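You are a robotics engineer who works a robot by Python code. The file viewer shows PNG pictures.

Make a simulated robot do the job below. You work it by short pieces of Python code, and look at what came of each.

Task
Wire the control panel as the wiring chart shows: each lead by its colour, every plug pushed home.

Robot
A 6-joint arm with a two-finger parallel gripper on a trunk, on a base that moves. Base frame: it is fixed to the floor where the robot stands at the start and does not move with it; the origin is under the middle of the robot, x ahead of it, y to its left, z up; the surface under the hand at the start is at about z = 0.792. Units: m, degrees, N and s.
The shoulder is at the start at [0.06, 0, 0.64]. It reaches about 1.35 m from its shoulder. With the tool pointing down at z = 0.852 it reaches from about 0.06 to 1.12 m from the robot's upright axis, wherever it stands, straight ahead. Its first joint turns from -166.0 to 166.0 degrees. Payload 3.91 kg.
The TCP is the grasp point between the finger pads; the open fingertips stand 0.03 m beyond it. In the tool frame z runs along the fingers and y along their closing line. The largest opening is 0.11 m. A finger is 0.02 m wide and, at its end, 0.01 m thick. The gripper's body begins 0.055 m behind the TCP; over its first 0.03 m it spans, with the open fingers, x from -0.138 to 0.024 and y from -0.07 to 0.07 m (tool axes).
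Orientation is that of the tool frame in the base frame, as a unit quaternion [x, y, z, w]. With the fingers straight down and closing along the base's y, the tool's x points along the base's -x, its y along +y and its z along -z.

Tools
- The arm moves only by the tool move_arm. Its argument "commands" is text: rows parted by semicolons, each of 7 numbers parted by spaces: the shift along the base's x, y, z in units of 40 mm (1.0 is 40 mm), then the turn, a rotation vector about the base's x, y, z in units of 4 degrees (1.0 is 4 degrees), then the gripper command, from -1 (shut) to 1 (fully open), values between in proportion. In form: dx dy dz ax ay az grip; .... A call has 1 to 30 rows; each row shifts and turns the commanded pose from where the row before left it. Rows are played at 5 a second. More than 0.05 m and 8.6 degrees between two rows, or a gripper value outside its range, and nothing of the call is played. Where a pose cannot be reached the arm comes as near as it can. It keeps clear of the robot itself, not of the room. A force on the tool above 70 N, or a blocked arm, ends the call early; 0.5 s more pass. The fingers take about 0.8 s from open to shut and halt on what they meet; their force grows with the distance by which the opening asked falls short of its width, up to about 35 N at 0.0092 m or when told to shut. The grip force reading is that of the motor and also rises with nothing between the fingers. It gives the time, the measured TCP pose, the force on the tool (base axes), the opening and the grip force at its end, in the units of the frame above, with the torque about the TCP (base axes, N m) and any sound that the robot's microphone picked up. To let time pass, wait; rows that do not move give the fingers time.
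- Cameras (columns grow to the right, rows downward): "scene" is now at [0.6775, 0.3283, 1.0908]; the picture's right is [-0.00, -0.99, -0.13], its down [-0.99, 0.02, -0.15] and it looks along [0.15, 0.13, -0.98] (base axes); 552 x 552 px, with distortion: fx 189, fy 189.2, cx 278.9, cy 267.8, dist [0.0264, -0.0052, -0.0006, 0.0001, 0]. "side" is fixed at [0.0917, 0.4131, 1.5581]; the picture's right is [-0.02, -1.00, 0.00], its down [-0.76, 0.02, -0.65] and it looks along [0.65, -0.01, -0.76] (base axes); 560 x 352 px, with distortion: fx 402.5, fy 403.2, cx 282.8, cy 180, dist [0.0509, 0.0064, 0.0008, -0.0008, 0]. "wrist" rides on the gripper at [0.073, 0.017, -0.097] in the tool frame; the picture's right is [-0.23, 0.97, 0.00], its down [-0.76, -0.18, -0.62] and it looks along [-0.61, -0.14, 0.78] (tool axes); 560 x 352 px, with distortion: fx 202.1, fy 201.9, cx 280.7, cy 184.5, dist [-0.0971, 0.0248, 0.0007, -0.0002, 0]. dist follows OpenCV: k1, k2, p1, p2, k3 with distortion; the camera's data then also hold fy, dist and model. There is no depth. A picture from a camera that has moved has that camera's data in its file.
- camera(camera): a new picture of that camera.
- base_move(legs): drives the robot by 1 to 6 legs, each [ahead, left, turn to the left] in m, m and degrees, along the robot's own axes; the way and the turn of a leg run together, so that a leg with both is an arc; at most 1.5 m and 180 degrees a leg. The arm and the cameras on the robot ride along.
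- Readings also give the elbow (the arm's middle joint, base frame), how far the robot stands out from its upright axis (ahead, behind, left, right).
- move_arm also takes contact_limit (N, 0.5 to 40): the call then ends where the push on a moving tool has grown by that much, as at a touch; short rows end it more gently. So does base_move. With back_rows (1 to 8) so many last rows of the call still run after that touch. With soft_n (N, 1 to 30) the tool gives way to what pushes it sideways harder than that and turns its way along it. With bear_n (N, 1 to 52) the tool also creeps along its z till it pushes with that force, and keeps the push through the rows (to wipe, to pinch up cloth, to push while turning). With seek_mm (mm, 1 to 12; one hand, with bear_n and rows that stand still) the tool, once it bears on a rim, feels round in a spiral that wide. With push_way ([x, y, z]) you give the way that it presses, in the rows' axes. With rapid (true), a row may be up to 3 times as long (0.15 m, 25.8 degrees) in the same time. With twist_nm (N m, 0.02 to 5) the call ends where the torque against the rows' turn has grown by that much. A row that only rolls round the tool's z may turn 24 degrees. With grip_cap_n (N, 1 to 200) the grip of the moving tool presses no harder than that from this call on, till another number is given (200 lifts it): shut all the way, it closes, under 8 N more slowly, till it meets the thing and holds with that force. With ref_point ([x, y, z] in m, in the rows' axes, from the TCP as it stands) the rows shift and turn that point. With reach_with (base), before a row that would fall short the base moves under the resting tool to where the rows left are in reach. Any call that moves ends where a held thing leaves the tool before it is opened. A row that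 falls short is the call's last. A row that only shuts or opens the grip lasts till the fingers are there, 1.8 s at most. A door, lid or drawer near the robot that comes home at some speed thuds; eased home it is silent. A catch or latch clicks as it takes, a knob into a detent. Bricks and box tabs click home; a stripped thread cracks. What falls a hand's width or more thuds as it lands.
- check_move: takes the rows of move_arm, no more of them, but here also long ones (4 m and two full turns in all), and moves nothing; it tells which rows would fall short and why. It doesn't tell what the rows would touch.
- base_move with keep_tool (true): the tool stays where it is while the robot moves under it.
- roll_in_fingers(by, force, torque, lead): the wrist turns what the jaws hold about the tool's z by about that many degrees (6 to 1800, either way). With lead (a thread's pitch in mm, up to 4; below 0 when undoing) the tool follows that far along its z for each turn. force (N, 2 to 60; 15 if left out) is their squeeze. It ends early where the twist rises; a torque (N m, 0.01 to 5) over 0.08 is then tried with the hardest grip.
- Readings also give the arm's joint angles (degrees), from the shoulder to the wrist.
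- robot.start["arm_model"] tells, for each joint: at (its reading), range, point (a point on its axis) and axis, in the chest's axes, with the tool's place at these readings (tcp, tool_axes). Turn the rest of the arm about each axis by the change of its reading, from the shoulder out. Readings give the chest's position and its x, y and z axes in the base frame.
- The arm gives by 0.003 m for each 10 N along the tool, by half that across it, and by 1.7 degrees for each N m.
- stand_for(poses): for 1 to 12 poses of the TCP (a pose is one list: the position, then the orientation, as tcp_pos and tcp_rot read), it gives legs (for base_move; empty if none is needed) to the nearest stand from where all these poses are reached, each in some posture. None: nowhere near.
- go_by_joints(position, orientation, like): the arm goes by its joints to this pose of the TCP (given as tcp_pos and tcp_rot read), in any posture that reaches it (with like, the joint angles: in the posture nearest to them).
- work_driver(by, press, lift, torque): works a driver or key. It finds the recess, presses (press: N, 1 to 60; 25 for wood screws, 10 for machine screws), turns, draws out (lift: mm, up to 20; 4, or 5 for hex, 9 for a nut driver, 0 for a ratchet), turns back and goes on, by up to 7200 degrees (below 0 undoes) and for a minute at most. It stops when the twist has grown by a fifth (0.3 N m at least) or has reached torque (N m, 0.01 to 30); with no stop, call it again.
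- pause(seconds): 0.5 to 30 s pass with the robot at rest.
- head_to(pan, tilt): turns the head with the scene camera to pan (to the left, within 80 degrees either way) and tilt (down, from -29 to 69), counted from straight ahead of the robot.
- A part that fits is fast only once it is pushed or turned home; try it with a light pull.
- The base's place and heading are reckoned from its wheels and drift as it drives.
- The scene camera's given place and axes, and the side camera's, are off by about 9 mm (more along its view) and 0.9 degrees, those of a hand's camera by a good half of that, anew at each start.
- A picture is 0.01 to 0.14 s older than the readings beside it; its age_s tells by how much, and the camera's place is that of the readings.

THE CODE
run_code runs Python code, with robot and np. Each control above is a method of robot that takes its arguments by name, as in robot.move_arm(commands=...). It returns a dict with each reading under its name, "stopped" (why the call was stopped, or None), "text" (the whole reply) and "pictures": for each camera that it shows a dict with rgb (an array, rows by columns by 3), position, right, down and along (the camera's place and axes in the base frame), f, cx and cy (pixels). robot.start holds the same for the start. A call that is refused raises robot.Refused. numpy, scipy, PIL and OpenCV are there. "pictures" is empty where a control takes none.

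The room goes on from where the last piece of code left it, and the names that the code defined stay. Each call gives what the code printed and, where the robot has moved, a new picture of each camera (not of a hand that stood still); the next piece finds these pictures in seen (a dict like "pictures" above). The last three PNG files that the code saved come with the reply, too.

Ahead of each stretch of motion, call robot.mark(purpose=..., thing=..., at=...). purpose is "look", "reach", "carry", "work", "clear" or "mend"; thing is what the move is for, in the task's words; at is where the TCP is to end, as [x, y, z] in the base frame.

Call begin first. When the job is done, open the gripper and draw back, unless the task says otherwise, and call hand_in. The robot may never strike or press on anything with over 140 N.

Request:
begin()

```text
The code runs in /workdir/runs/start0.
time_s: 0.0
tcp_pos: [0.5501, 0.3151, 1.0577]
tcp_rot: [0.001, 1.0, 0.0, -0.001]
wrist_force: [0.0, 0.1, 0.9]
wrist_torque: [0.02, -0.02, 0.0]
grip_width: 0.1099
grip_force: 0.0
joint angles: [-32.7, -1.3, 0.0, 92.8, 0.0, 88.4, 32.7]
elbow: [0.0856, 0.0169, 1.2318]
robot x, y, heading: [-0.0007, 0.001, -0.1]
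stands out: [0.691, 0.305, 0.385, 0.305]
chest position: [0.0625, 0.0014, 0.6398]
chest axes: [[1.0, 0.0, -0.0026], [0.0, 1.0, -0.0011], [0.0026, 0.0011, 1.0]]
head pan, tilt: [7.5, -8.8]
at 0 s; pictures: scene, wrist, side
```

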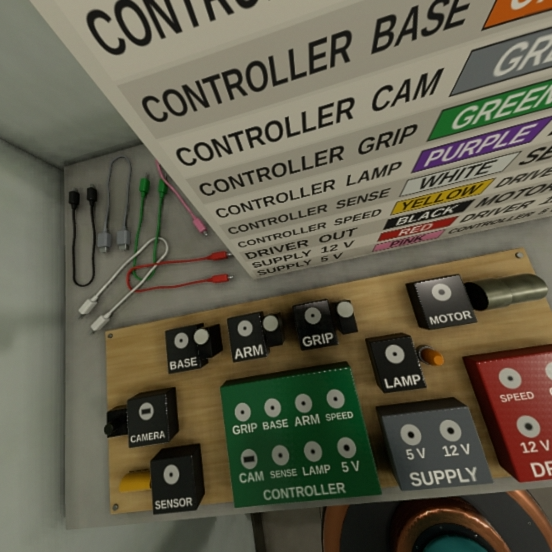

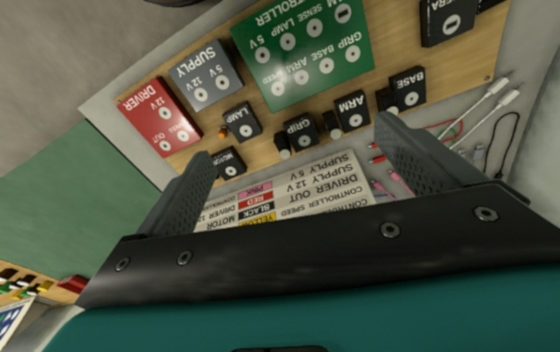

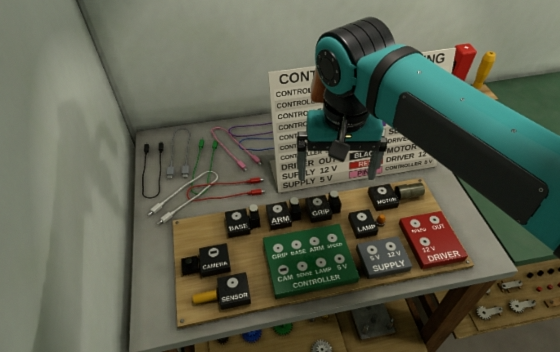

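```python
import numpy as np, cv2, json
from PIL import Image
s=robot.start
for k,v in s.items():
    if k!='pictures': print(k, ':', v)
for n,p in s['pictures'].items():
    print(n,{k:(v if k!='rgb' else v.shape) for k,v in p.items()})
print([m for m in dir(robot) if not m.startswith('_')])
def up(img,name,f=3,box=None):
    if box is not None:
        x0,y0,x1,y1=box; img=img[y0:y1,x0:x1]
    im=cv2.resize(np.ascontiguousarray(img),None,fx=f,fy=f,interpolation=cv2.INTER_CUBIC)
    Image.fromarray(im).save(name)
up(s['pictures']['scene']['rgb'],'a.png',2.5)
up(s['pictures']['side']['rgb'],'b.png',3)
up(s['pictures']['wrist']['rgb'],'c.png',3)
```

```text
stopped : None
text : time_s: 0.0
tcp_pos: [0.5501, 0.3151, 1.0577]
tcp_rot: [0.001, 1.0, 0.0, -0.001]
wrist_force: [0.0, 0.1, 0.9]
wrist_torque: [0.02, -0.02, 0.0]
grip_width: 0.1099
grip_force: 0.0
joint angles: [-32.7, -1.3, 0.0, 92.8, 0.0, 88.4, 32.7]
elbow: [0.0856, 0.0169, 1.2318]
robot x, y, heading: [-0.0007, 0.001, -0.1]
stands out: [0.691, 0.305, 0.385, 0.305]
chest position: [0.0625, 0.0014, 0.6398]
chest axes: [[1.0, 0.0, -0.0026], [0.0, 1.0, -0.0011], [0.0026, 0.0011, 1.0]]
head pan, tilt: [7.5, -8.8]
time_s : 0.0
tcp_pos : [0.5501, 0.3151, 1.0577]
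tcp_rot : [0.001, 1.0, 0.0, -0.001]
wrist_force : [0.0, 0.1, 0.9]
wrist_torque : [0.02, -0.02, 0.0]
grip_width : 0.1099
grip_force : 0.0
joint angles : [-32.7, -1.3, 0.0, 92.8, 0.0, 88.4, 32.7]
elbow : [0.0856, 0.0169, 1.2318]
robot x, y, heading : [-0.0007, 0.001, -0.1]
stands out : [0.691, 0.305, 0.385, 0.305]
chest position : [0.0625, 0.0014, 0.6398]
chest axes : [[1.0, 0.0, -0.0026], [0.0, 1.0, -0.0011], [0.0026, 0.0011, 1.0]]
head pan, tilt : [7.5, -8.8]
arm_model : {'at': [-32.73, -1.28, 0.0, 92.83, -0.05, 88.37, 32.74], 'range': [[-164.0, 164.0], [-84.0, 118.0], [0.0, 0.0], [2.0, 147.0], [-164.0, 164.0], [-115.0, 115.0], [-172.0, 172.0]], 'point': [[-0.0013, -0.0005, -0.1493], [-0.0017, -0.0007, 0.0007], [-0.0055, -0.003, 0.1785], [0.0245, 0.0165, 0.5945], [0.1727, 0.1118, 0.6364], [0.4856, 0.3129, 0.6274], [0.4859, 0.313, 0.5574]], 'axis': [[0.0026, 0.0011, -1.0], [-0.5407, 0.8412, -0.0005], [0.0, 0.0, 0.0], [-0.5407, 0.8412, -0.0005], [0.841, 0.5405, -0.0242], [-0.5407, 0.8412, -0.0014], [0.0043, 0.0011, -1.0]], 'slides': [False, False, False, False, False, False, False], 'tcp': [0.4865, 0.3131, 0.4224], 'tool_axes': [[-1.0, 0.0001, -0.0043], [0.0001, 1.0, 0.0011], [0.0043, 0.0011, -1.0]]}
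scene {'position': array([0.6775, 0.3283, 1.0908]), 'right': array([-2.000e-04, -9.915e-01, -1.301e-01]), 'down': array([-0.9884,  0.0199, -0.1504]), 'along': array([ 0.1517,  0.1286, -0.98  ]), 'f': 189.0, 'cx': 278.9, 'cy': 267.8, 'fy': 189.2, 'dist': array([ 0.0264, -0.0052, -0.0006,  0.0001,  0.    ]), 'model': 'radial', 'age_s': 0.015, 'rgb': (552, 552, 3)}
wrist {'position': array([0.4791, 0.3317, 1.1535]), 'right': array([ 0.2288,  0.9735, -0.0024]), 'down': array([ 0.7616, -0.1774,  0.6233]), 'along': array([ 0.6063, -0.1443, -0.782 ]), 'f': 202.1, 'cx': 280.7, 'cy': 184.5, 'fy': 201.9, 'dist': array([-0.0971,  0.0248,  0.0007, -0.0002,  0.    ]), 'model': 'radial', 'age_s': 0.022, 'rgb': (352, 560, 3)}
side {'position': array([0.0917, 0.4131, 1.5581]), 'right': array([-0.0227, -0.9997,  0.    ]), 'down': array([-0.7587,  0.0172, -0.6512]), 'along': array([ 0.6511, -0.0148, -0.7589]), 'f': 402.5, 'cx': 282.8, 'cy': 180.0, 'fy': 403.2, 'dist': array([ 0.0509,  0.0064,  0.0008, -0.0008,  0.    ]), 'model': 'radial', 'age_s': 0.106, 'rgb': (352, 560, 3)}
['Refused', 'start']
at 0 s; pictures: a.png, b.png, c.png
```

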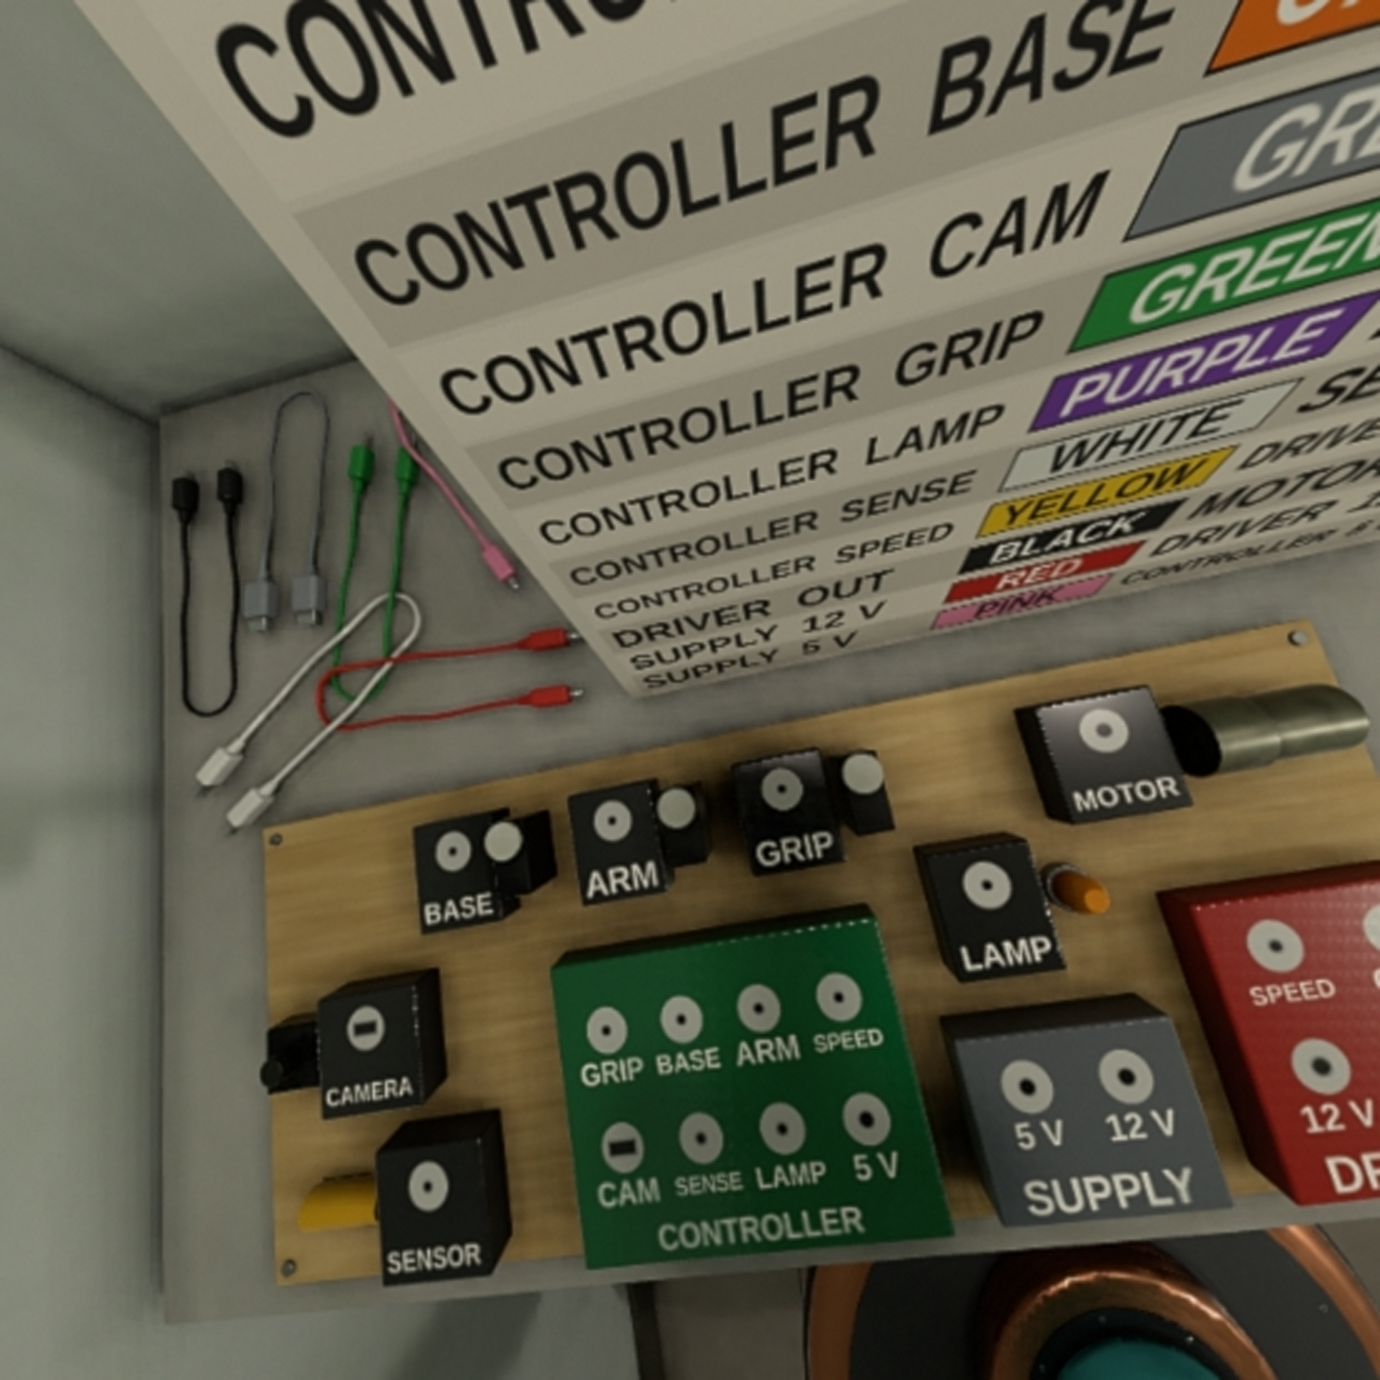

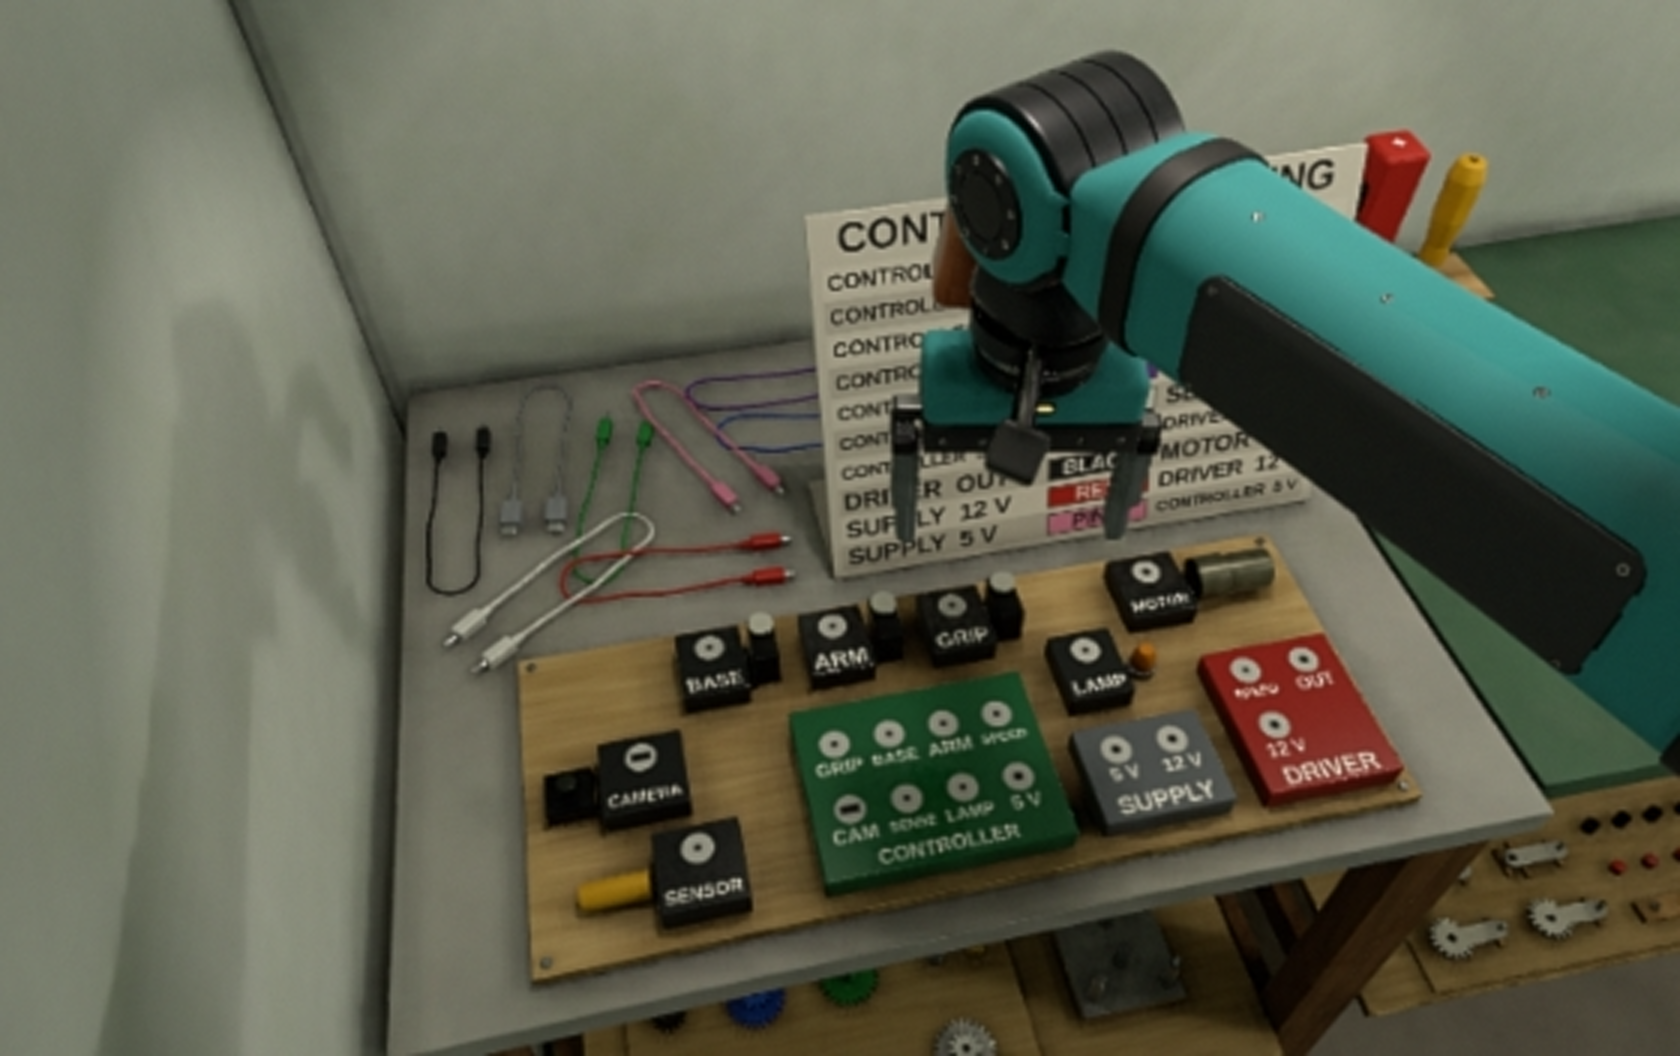

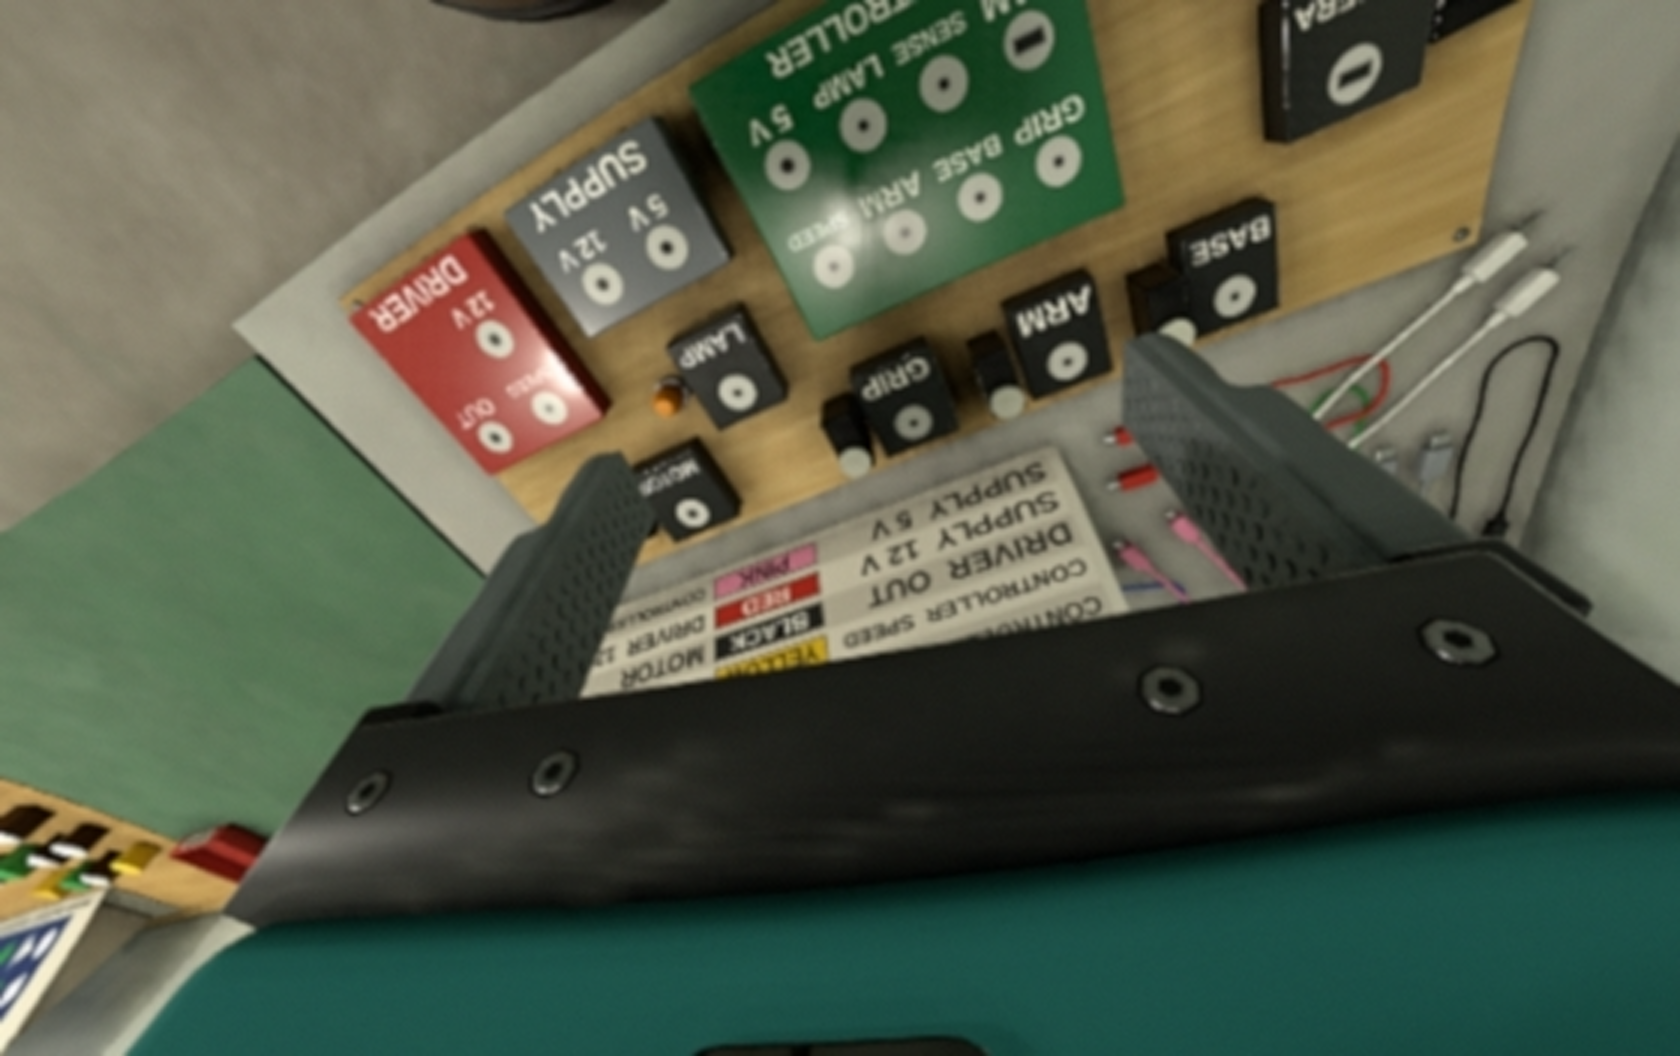

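```python
import time, os
print(os.getcwd(), os.listdir('.'))
from scipy.spatial.transform import Rotation as Rot
from scipy.optimize import least_squares
np.set_printoptions(precision=4,suppress=True,linewidth=150)
def Kof(p): return np.array([[p['f'],0,p['cx']],[0,p['fy'],p['cy']],[0,0,1.]])
def Rof(p):
    R=np.array([p['right'],p['down'],p['along']]).T
    u,_,vt=np.linalg.svd(R); return u@vt
def proj(p,X):
    X=np.atleast_2d(np.array(X,float)); Xc=(X-p['position'])@Rof(p)
    uv,_=cv2.projectPoints(Xc,np.zeros(3),np.zeros(3),Kof(p),np.array(p['dist'],float))
    return uv.reshape(-1,2)
def rays(p,uv):
    uv=np.atleast_2d(np.array(uv,float))
    n=cv2.undistortPointsIter(uv.reshape(-1,1,2),Kof(p),np.array(p['dist'],float),None,None,(3,100,1e-10)).reshape(-1,2)
    d=np.c_[n,np.ones(len(n))]@Rof(p).T
    return d/np.linalg.norm(d,axis=1)[:,None]
def onz(p,uv,z):
    d=rays(p,uv); t=(z-p['position'][2])/d[:,2]
    return p['position']+d*t[:,None]
def tri(obs):
    A=np.zeros((3,3));b=np.zeros(3)
    for p,uv in obs:
        d=rays(p,uv)[0];M=np.eye(3)-np.outer(d,d);A+=M;b+=M@p['position']
    X=np.linalg.solve(A,b)
    return X,[np.round(proj(p,X)[0]-uv,1) for p,uv in obs]
P0=s['pictures']
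sc={'cGRIP':(606,1029),'cBASE':(681,1019),'cARM':(758,1008),'cSPEED':(839,997),'cCAM':(622,1147),'cSENSE':(701,1138),'cLAMP':(782,1129),'c5V':(866,1119),'s5V':(1027,1086),'s12V':(1126,1076),'dSPEED':(1275,945),'d12V':(1321,1066),'BASE':(452,851),'ARM':(612,820),'GRIP':(782,789),'LAMP':(987,885),'MOTOR':(1104,730),'CAMERA':(365,1028),'SENSOR':(428,1186)}
sd={'cGRIP':(833,744),'cBASE':(888,733),'cARM':(942,723),'cSPEED':(996,713),'cCAM':(849,808),'cSENSE':(906,798),'cLAMP':(962,787),'c5V':(1017,776),'s5V':(1115,748),'s12V':(1172,738),'dSPEED':(1244,670),'d12V':(1273,723),'dOUT':(1303,659),'BASE':(709,647),'ARM':(831,626),'GRIP':(952,605),'LAMP':(1085,650),'MOTOR':(1146,571),'CAMERA':(641,757),'SENSOR':(697,847)}
wr={'cGRIP':(1058,161),'cBASE':(980,197),'cARM':(905,232),'cSPEED':(833,266),'cCAM':(1029,40),'cSENSE':(943,83),'cLAMP':(863,125),'c5V':(787,164),'s5V':(666,247),'s12V':(602,284),'dSPEED':(549,407),'d12V':(494,339),'dOUT':(495,437),'BASE':(1234,296),'ARM':(1067,360),'GRIP':(913,422),'LAMP':(737,391),'MOTOR':(692,512),'CAMERA':(1354,74)}
def dn(uv,f): return (np.array(uv,float)+0.5)/f-0.5
for k in sd:
    obs=[(P0['side'],dn(sd[k],3))]
    if k in sc: obs.append((P0['scene'],dn(sc[k],2.5)))
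    if k in wr: obs.append((P0['wrist'],dn(wr[k],3)))
    X,e=tri(obs); print(k,X,e)
```

```text
/workdir/runs/start0 ['now.json', '.link', '.new', 'a.png', '.mark', 'c.png', '.shown', 'printed.txt', 'pics', 'b.png']
cGRIP [0.5292 0.4162 0.8283] [array([-0.8,  1.4]), array([-4.5,  2.8]), array([-4.8,  4.5])]
cBASE [0.537  0.3777 0.8288] [array([-0.8,  1.3]), array([-5. ,  2.4]), array([-5. ,  4.4])]
cARM [0.5448 0.3393 0.8282] [array([-0.8,  1.2]), array([-5.4,  1.9]), array([-5. ,  4.2])]
cSPEED [0.5527 0.3004 0.8278] [array([-0.7,  1.1]), array([-6. ,  1.4]), array([-5. ,  4.2])]
cCAM [0.4795 0.4058 0.8303] [array([-0.7,  1.2]), array([-4.8,  3.3]), array([-5.2,  5. ])]
cSENSE [0.4868 0.3674 0.8293] [array([-0.6,  1.1]), array([-5.1,  2.5]), array([-5.1,  4.5])]
cLAMP [0.4947 0.3292 0.829 ] [array([-0.6,  1. ]), array([-5.7,  1.8]), array([-5.3,  4.2])]
c5V [0.5024 0.2909 0.8284] [array([-0.5,  1. ]), array([-6.4,  1.4]), array([-5.1,  4.5])]
s5V [0.5234 0.2207 0.8281] [array([-0.5,  0.9]), array([-8. ,  0.2]), array([-4.9,  4.4])]
s12V [0.5315 0.18   0.8274] [array([-0.7,  0.7]), array([-9.1, -0.5]), array([-5.,  4.])]
dSPEED [0.5887 0.1156 0.8266] [array([-0.4,  0.3]), array([-12.2,  -0.1]), array([-4.4,  3.8])]
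d12V [0.5427 0.1068 0.8277] [array([-0.5,  0.5]), array([-12.1,  -1.1]), array([-4.5,  3.9])]
dOUT [0.6017 0.0685 0.8143] [array([-1.6,  1.9]), array([-1.4,  2.4])]
BASE [0.613  0.5083 0.828 ] [array([-1.6,  1.6]), array([-3.2,  3. ]), array([-4.6,  4.6])]
ARM [0.6321 0.4175 0.8248] [array([-1.3,  1.7]), array([-4.1,  2.1]), array([-4.6,  4.1])]
GRIP [0.6508 0.3247 0.8248] [array([-1.1,  1.3]), array([-5.3,  1.6]), array([-4.9,  3.8])]
LAMP [0.6074 0.2289 0.8261] [array([-0.7,  0.9]), array([-7.8,  1. ]), array([-4.8,  4. ])]
MOTOR [0.6818 0.1705 0.8264] [array([-0.8,  0.5]), array([-9.5,  1.9]), array([-4.4,  3.8])]
CAMERA [0.5212 0.5485 0.8302] [array([-1.2,  1.4]), array([-3.7,  4. ]), array([-5.8,  6.1])]
SENSOR [0.4568 0.5025 0.8287] [array([0.8, 0.4]), array([-1.3, -0.3])]
at 0 s; pictures: none, as the robot has not moved
```

```python
r=robot.camera(camera='side'); print(r['text']); print(r['pictures'].keys())
up(r['pictures']['side']['rgb'],'a.png',8,(280,5,420,200))
up(P0['scene']['rgb'],'b.png',7,(55,140,255,345))
up(P0['side']['rgb'],'c.png',9,(130,110,290,235))
```

```text
taken
dict_keys(['side'])
at 0 s; pictures: a.png, b.png, c.png
```

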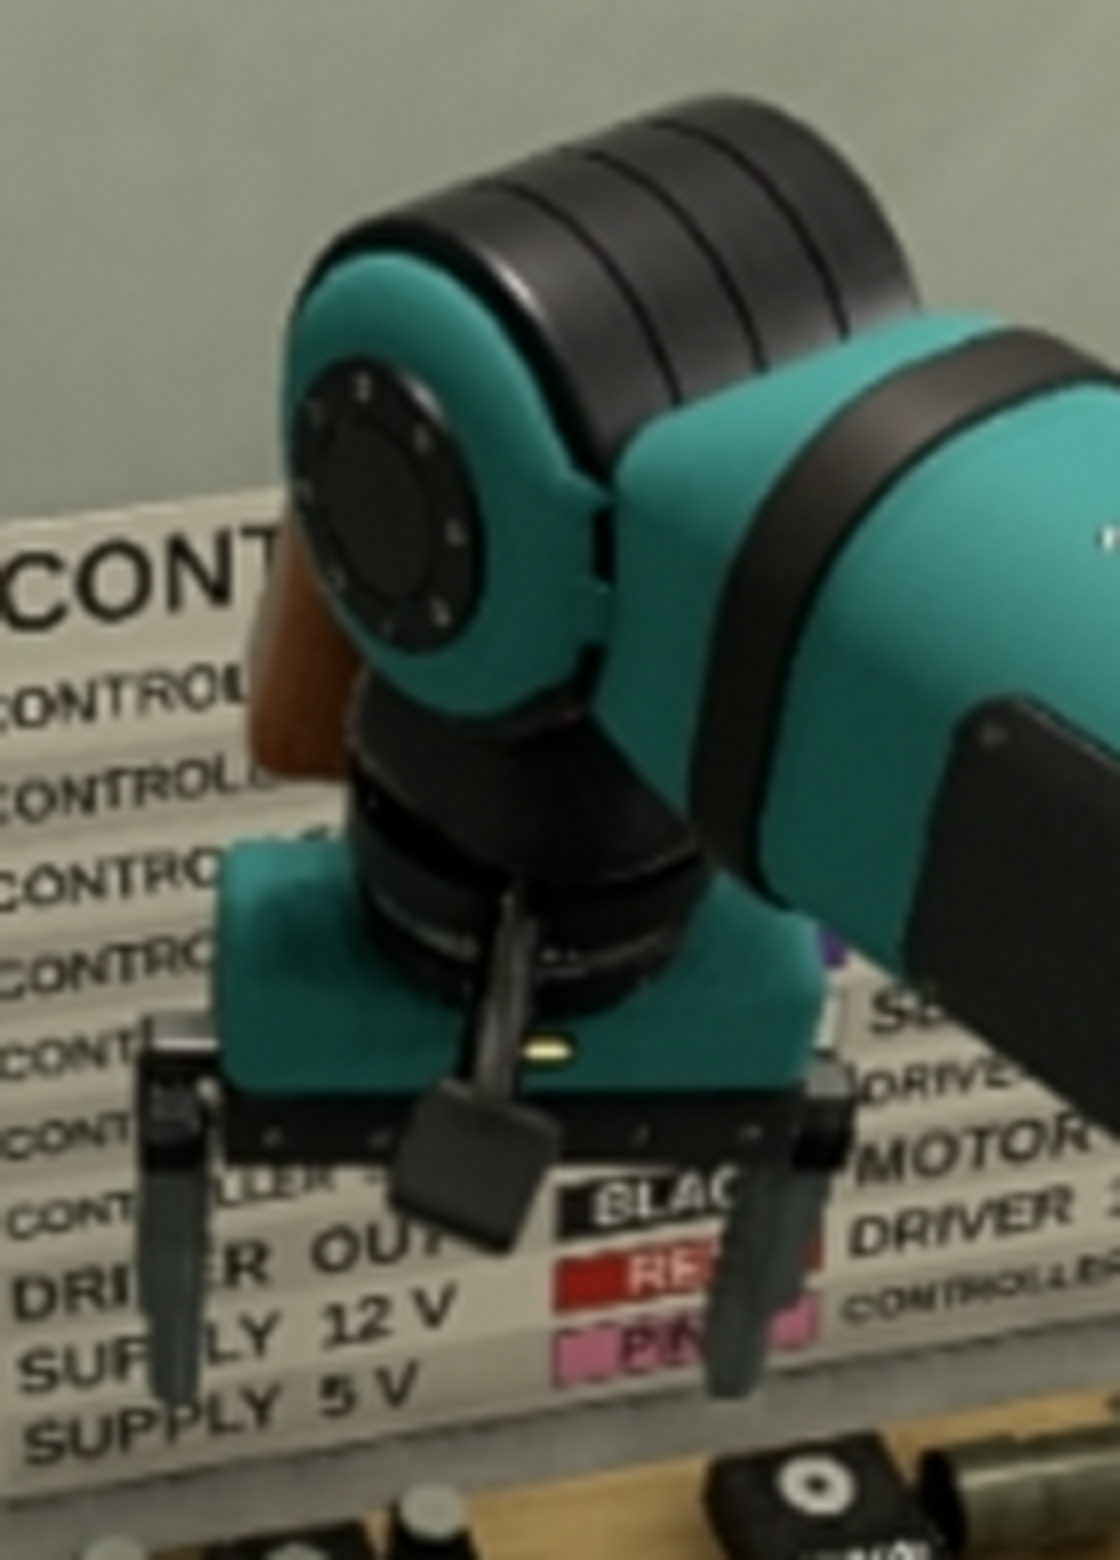

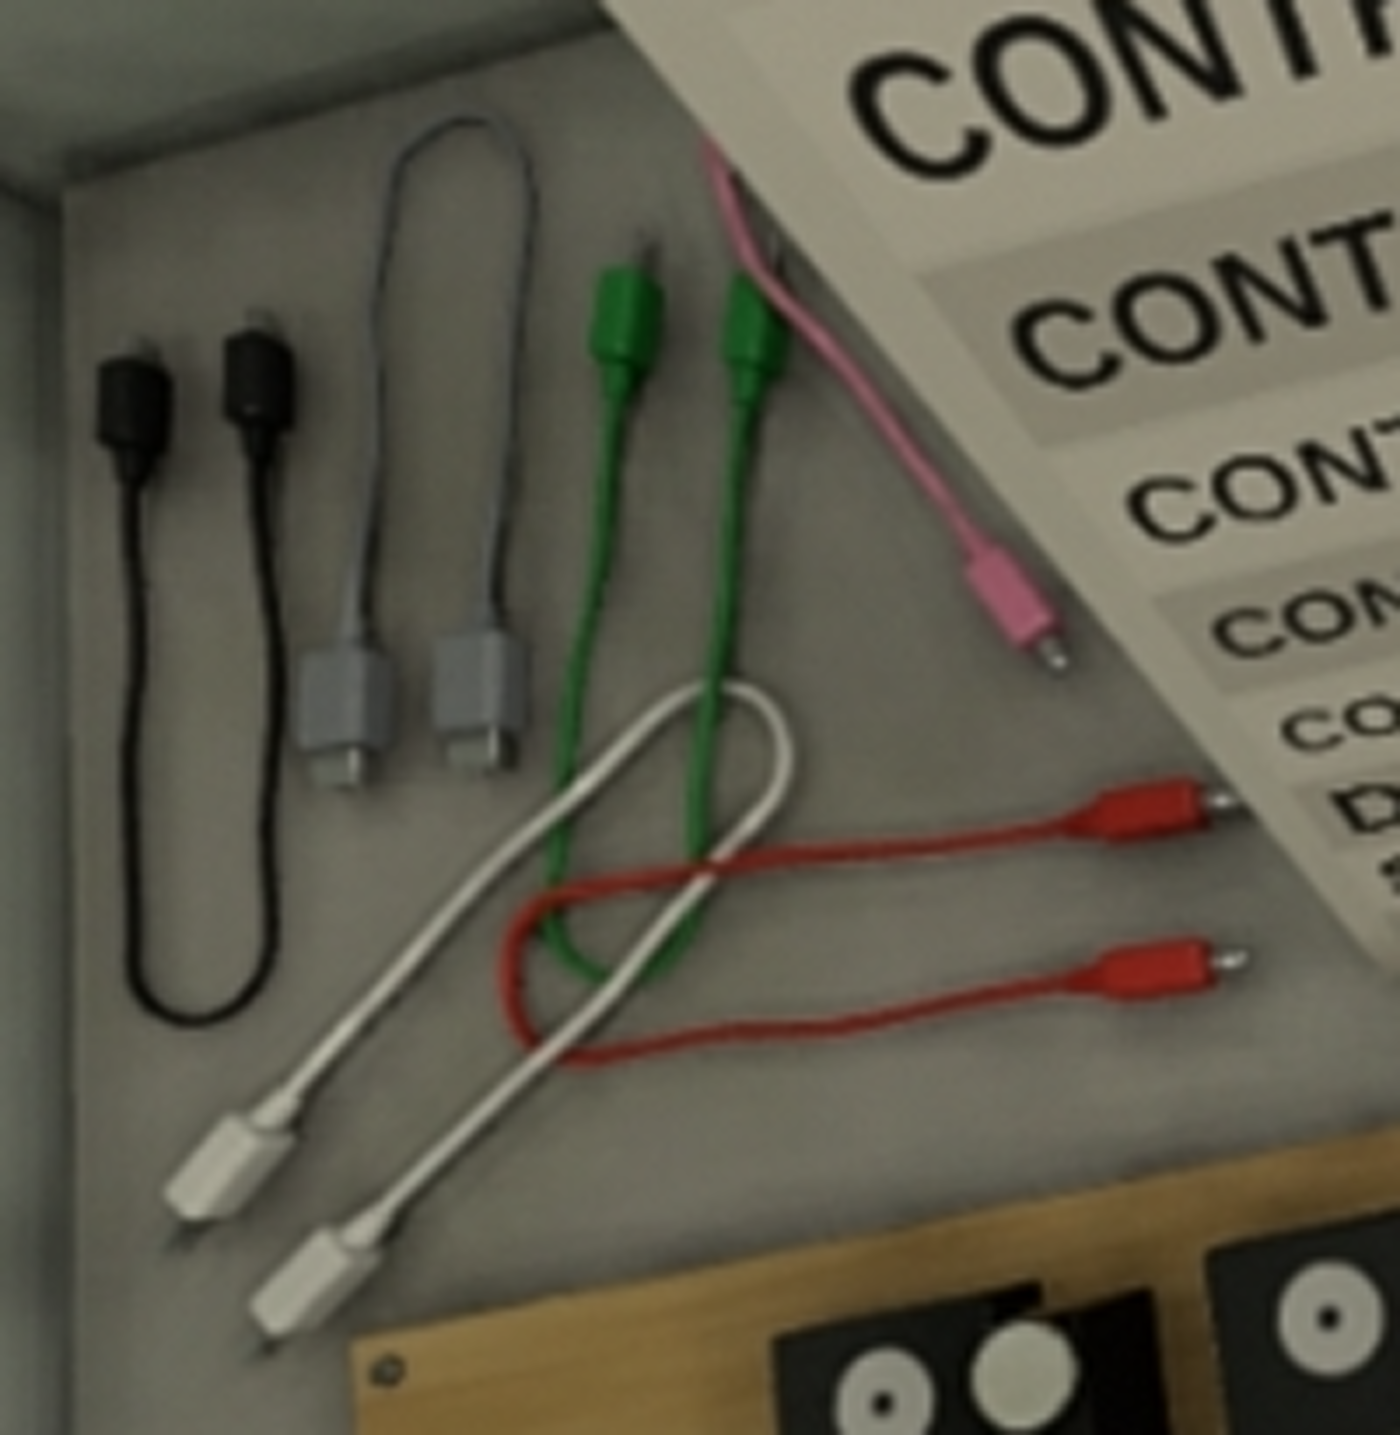

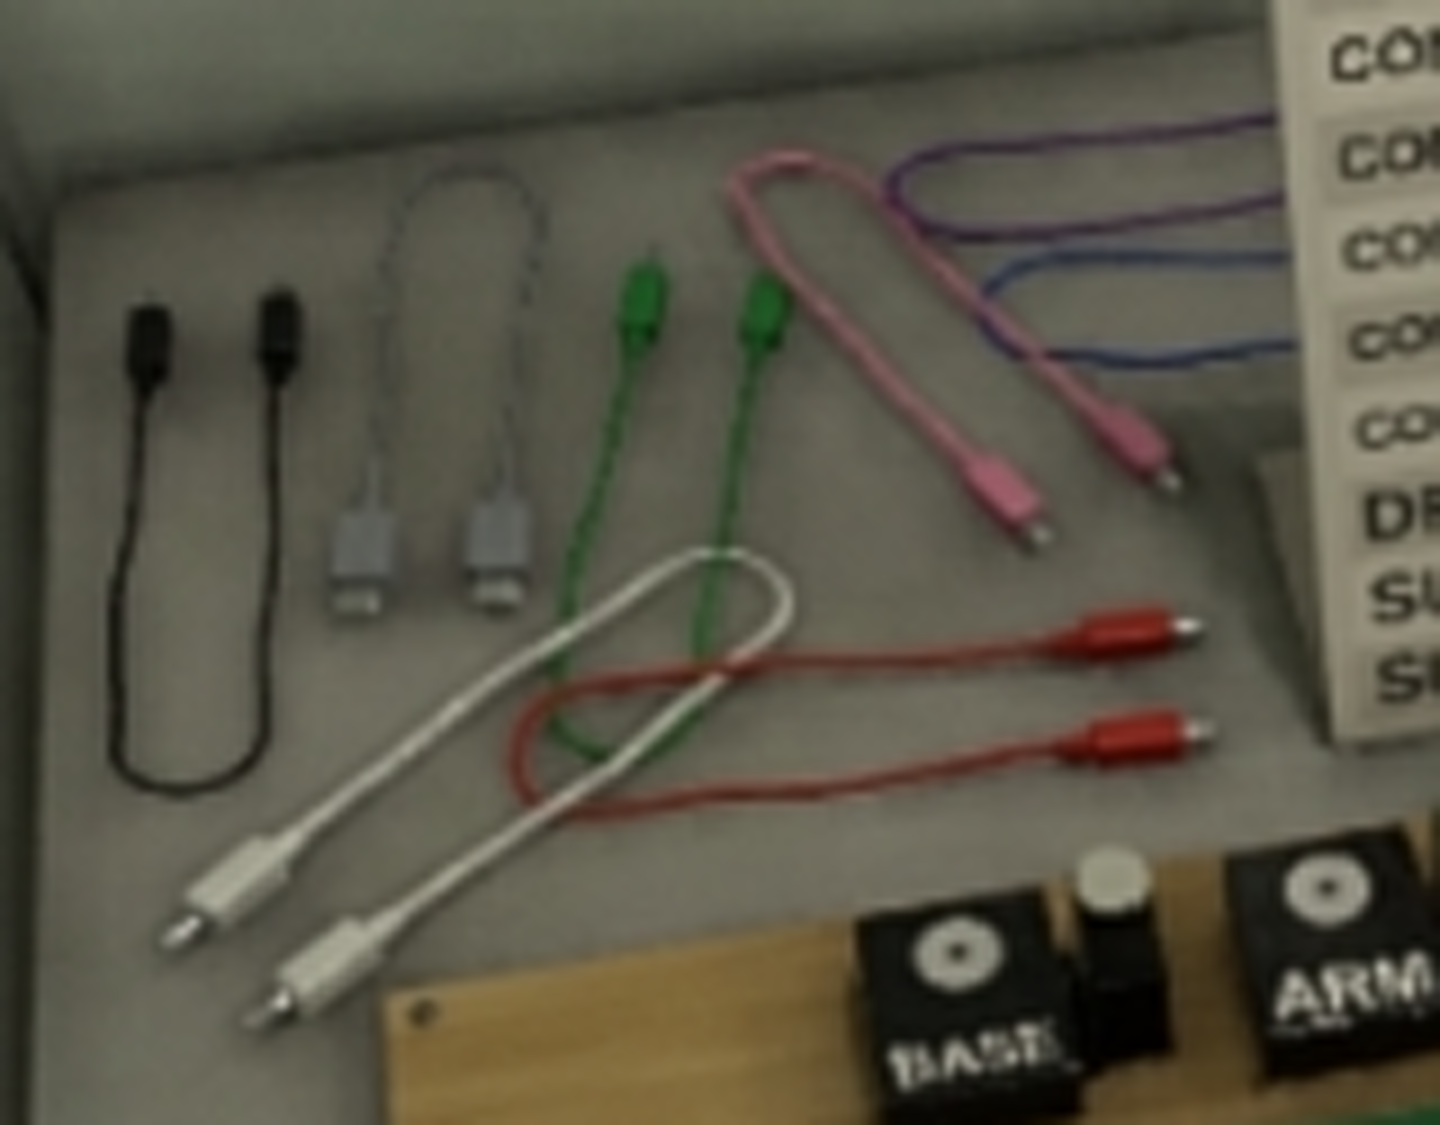

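```python
sc2=dict(sc);sd2=dict(sd);wr2=dict(wr)
sc2.update({'chBL':(636,697),'tBL':(162,415),'scBL':(275,839),'scFL':(288,1268),'scBR':(1297,638)})
sd2.update({'chBL':(836,578),'tBL':(408,393),'scBL':(530,667),'scFL':(545,962),'scBR':(1261,542),'scFR':(1403,785),'tFR':(1548,812)})
wr2.update({'chBL':(1058,447),'scBL':(1461,234),'scFR':(358,303),'tFR':(233,325)})
names=list(sd2)
def adj(p,d):
    q=dict(p);R=Rot.from_rotvec(d[3:]).as_matrix()@Rof(p)
    q['position']=p['position']+d[:3];q['right'],q['down'],q['along']=R.T;return q
X0=[]
for k in names:
    obs=[(P0['side'],dn(sd2[k],3))]
    if k in sc2: obs.append((P0['scene'],dn(sc2[k],2.5)))
    if k in wr2: obs.append((P0['wrist'],dn(wr2[k],3)))
    X0.append(tri(obs)[0])
def res(v):
    cs={'side':adj(P0['side'],v[:6]),'scene':adj(P0['scene'],v[6:12]),'wrist':adj(P0['wrist'],v[12:18])}
    X=v[19:].reshape(-1,3);r=[]
    for i,k in enumerate(names):
        for c,D,f in (('side',sd2,3),('scene',sc2,2.5),('wrist',wr2,3)):
            if k in D: r+=list((proj(cs[c],X[i])[0]-dn(D[k],f))/(0.4 if k in sd else 1.0))
        if k in sd: r.append((X[i,2]-v[18])/0.0005)
    for j,sg in ((0,1),(6,1),(12,.6)):
        r+=list(v[j:j+3]/(0.006*sg))+list(v[j+3:j+6]/(0.01*sg))
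    return np.array(r)
sol=least_squares(res,np.r_[np.zeros(18),0.828,np.ravel(X0)])
v=sol.x;print(v[:18].reshape(3,6),v[18],np.sqrt(np.mean(sol.fun**2)))
W0=dict(zip(names,v[19:].reshape(-1,3)))
for k in names: print(k,W0[k])
C0={'side':adj(P0['side'],v[:6]),'scene':adj(P0['scene'],v[6:12]),'wrist':adj(P0['wrist'],v[12:18])}
zt=0.79
print('table FL',onz(C0['scene'],dn((165,1322),2.5),zt))
print('chart BR',onz(C0['side'],dn((1310,500),3),zt))
# chart left edge plane from scene
e=rays(C0['scene'],[dn((636,697),2.5),dn((75,0),2.5)]);n=np.cross(*e)
d=rays(C0['side'],dn((805,215),3))[0];t=(C0['scene']['position']-C0['side']['position'])@n/(d@n);TL=C0['side']['position']+t*d;print('chart TL',TL)
print('chart TR',onz(C0['side'],dn((1365,143),3),TL[2]))
def sp(u,v): return np.array([55,140])+dn((u,v),7)
for nm,pts in {'black1':[(135,440),(135,365)],'black2':[(260,415),(260,340)],'grey1':[(345,650),(340,745)],'grey2':[(480,635),(478,730)],'green1':[(622,360),(630,275)],'green2':[(752,360),(760,280)],'white1':[(262,1125),(190,1205)],'white2':[(348,1245),(275,1320)],'red1':[(1105,815),(1195,803)],'red2':[(1110,972),(1208,962)],'pink1':[(985,560),(1040,630)]}.items():
    print(nm,onz(C0['scene'],[sp(*q) for q in pts],zt+0.007).ravel())
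```

```text
[[-0.0014  0.0011 -0.0007 -0.      0.0018  0.0076]
 [-0.0045  0.0094 -0.0055  0.0033  0.0037  0.0049]
 [ 0.0021 -0.0038  0.0023 -0.0043 -0.0041 -0.0061]] 0.8282176998265498 0.342740533192429
cGRIP [0.5293 0.4186 0.828 ]
cBASE [0.5369 0.3804 0.8283]
cARM [0.5445 0.3422 0.8283]
cSPEED [0.5522 0.3036 0.8283]
cCAM [0.4795 0.4086 0.8283]
cSENSE [0.487  0.3701 0.8282]
cLAMP [0.4947 0.332  0.8283]
c5V [0.5023 0.2939 0.8281]
s5V [0.5227 0.2242 0.8283]
s12V [0.5307 0.1841 0.8282]
dSPEED [0.5873 0.1202 0.8281]
d12V [0.5415 0.111  0.8283]
dOUT [0.5961 0.076  0.8282]
BASE [0.6121 0.5101 0.8283]
ARM [0.6303 0.4193 0.8281]
GRIP [0.6485 0.328  0.8283]
LAMP [0.6058 0.233  0.8281]
MOTOR [0.6794 0.1751 0.8282]
CAMERA [0.5211 0.5513 0.8282]
SENSOR [0.4535 0.5076 0.8282]
chBL [0.6998 0.4164 0.8013]
tBL [0.9284 0.8081 0.7933]
scBL [0.6113 0.6448 0.8071]
scFL [0.389  0.5997 0.807 ]
scBR [0.7265 0.0696 0.8061]
scFR [0.5043 0.0266 0.8066]
tFR [ 0.4928 -0.0737  0.7932]
table FL [[0.3345 0.6926 0.79  ]]
chart BR [[0.7865 0.0097 0.79  ]]
chart TL [0.7858 0.4335 1.0808]
chart TR [[0.8631 0.0367 1.0808]]
black1 [0.8467 0.7673 0.797  0.8685 0.7711 0.797 ]
black2 [0.8517 0.7301 0.797  0.8734 0.7335 0.797 ]
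grey1 [0.7855 0.6948 0.797  0.7603 0.6924 0.797 ]
grey2 [0.7881 0.6568 0.797  0.7632 0.6541 0.797 ]
green1 [0.861  0.6255 0.797  0.8847 0.6258 0.797 ]
green2 [0.8586 0.5888 0.797  0.8807 0.5886 0.797 ]
white1 [0.6652 0.6985 0.797  0.646  0.7149 0.797 ]
white2 [0.6372 0.6705 0.797  0.6197 0.687  0.797 ]
red1 [0.7377 0.4871 0.797  0.74   0.4652 0.797 ]
red2 [0.7007 0.4838 0.797  0.7028 0.4603 0.797 ]
pink1 [0.802  0.5216 0.797  0.7836 0.5063 0.797 ]
at 0 s; pictures: none, as the robot has not moved
```

```python
import pickle
LOG=[]
def keep(r,tag=''):
    LOG.append((tag,r)); return len(LOG)-1
keep(s,'start')
robot.mark(purpose='look',thing='wiring chart',at=s['tcp_pos'])
r=robot.head_to(pan=-40,tilt=-29); print(r['text']); keep(r,'chart')
for n,p in r['pictures'].items(): print(n,p['position'],p['right'],p['down'],p['along'])
up(r['pictures']['scene']['rgb'],'a.png',2.5)
if 'side' in r['pictures']: up(r['pictures']['side']['rgb'],'b.png',6,(280,5,420,200))
```

```text
time_s: 1.6
tcp_pos: [0.5501, 0.3152, 1.0573]
tcp_rot: [0.001, 1.0, 0.0, -0.001]
wrist_force: [-0.3, 0.5, 0.8]
wrist_torque: [-0.02, 0.02, 0.02]
grip_width: 0.1099
grip_force: 0.0
joint angles: [-32.7, -1.2, 0.0, 92.8, -0.1, 88.4, 32.7]
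elbow: [0.0856, 0.0169, 1.2318]
robot x, y, heading: [-0.0007, 0.001, -0.1]
stands out: [0.715, 0.305, 0.386, 0.305]
chest position: [0.0625, 0.0014, 0.6398]
chest axes: [[1.0, 0.0, -0.0026], [0.0, 1.0, -0.0011], [0.0026, 0.0011, 1.0]]
head pan, tilt: [-40.0, -28.7]
Traceback (most recent call last):
  File "code5", line 10, in <module>
    up(r['pictures']['scene']['rgb'],'a.png',2.5)
       ~~~~~~~~~~~~~^^^^^^^^^
KeyError: 'scene'
at 2 s; pictures: scene, wrist, side
```

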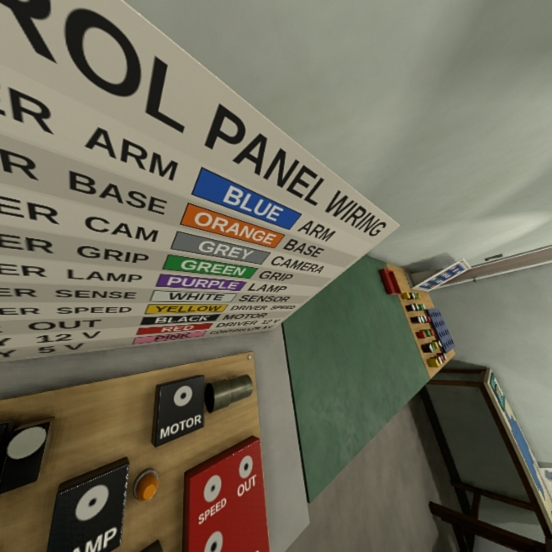

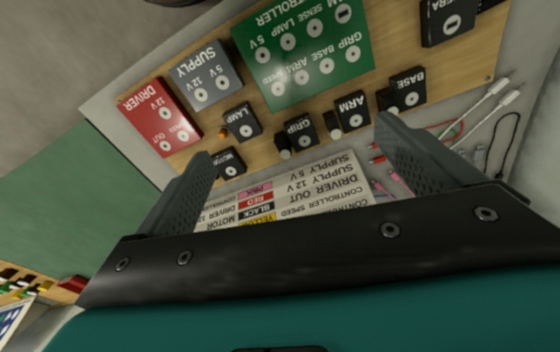

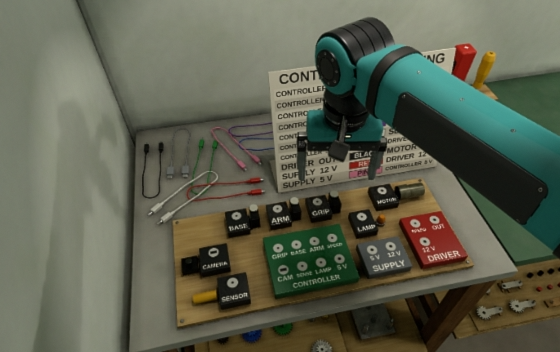

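```python
P1=dict(seen)
for n,p in seen.items(): print(n,p['position'],p['right'],p['down'],p['along'])
up(seen['scene']['rgb'],'a.png',5,(100,150,400,380))
up(seen['side']['rgb'],'b.png',6,(280,5,420,200))
for p in (P0['scene'],seen['scene']):
    print(p['position']-np.array(s['tcp_pos']))
# pivot of head: position = pivot + R*off
A=np.vstack([np.c_[np.eye(3),Rof(p)] for p in (P0['scene'],seen['scene'])]);b=np.r_[P0['scene']['position'],seen['scene']['position']]
print(np.linalg.lstsq(A,b,rcond=1e-3)[0])
print(open('now.json').read()[:1500]); print(os.listdir('pics'))
```

```text
scene [0.7085 0.2654 1.1273] [ 0.0012 -0.7648  0.6442] [-0.8782 -0.3089 -0.3652] [ 0.4783 -0.5653 -0.672 ]
wrist [0.4793 0.3319 1.1532] [ 0.2288  0.9735 -0.0036] [ 0.7622 -0.1768  0.6227] [ 0.6056 -0.1452 -0.7824]
side [0.0917 0.4131 1.5581] [-0.0227 -0.9997  0.    ] [-0.7587  0.0172 -0.6512] [ 0.6511 -0.0148 -0.7589]
[0.1274 0.0132 0.0331]
[ 0.1584 -0.0497  0.0696]
[ 0.4     0.2164  1.2167 -0.0946 -0.2533  0.1799]
{"scene": "pics/004_scene", "wrist": "pics/004_wrist", "side": "pics/004_side"}
['001_scene.png', '002_side.png', '000_scene.png', '002_side.json', '004_side.json', '004_wrist.json', '000_wrist.json', '000_scene.json', '004_wrist.png', '001_wrist.json', '004_side.png', '001_side.png', '001_side.json', '001_wrist.png', '000_wrist.png', '004_scene.json', '000_side.json', '004_scene.png', '001_scene.json', '000_side.png']
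at 2 s; pictures: a.png, b.png
```

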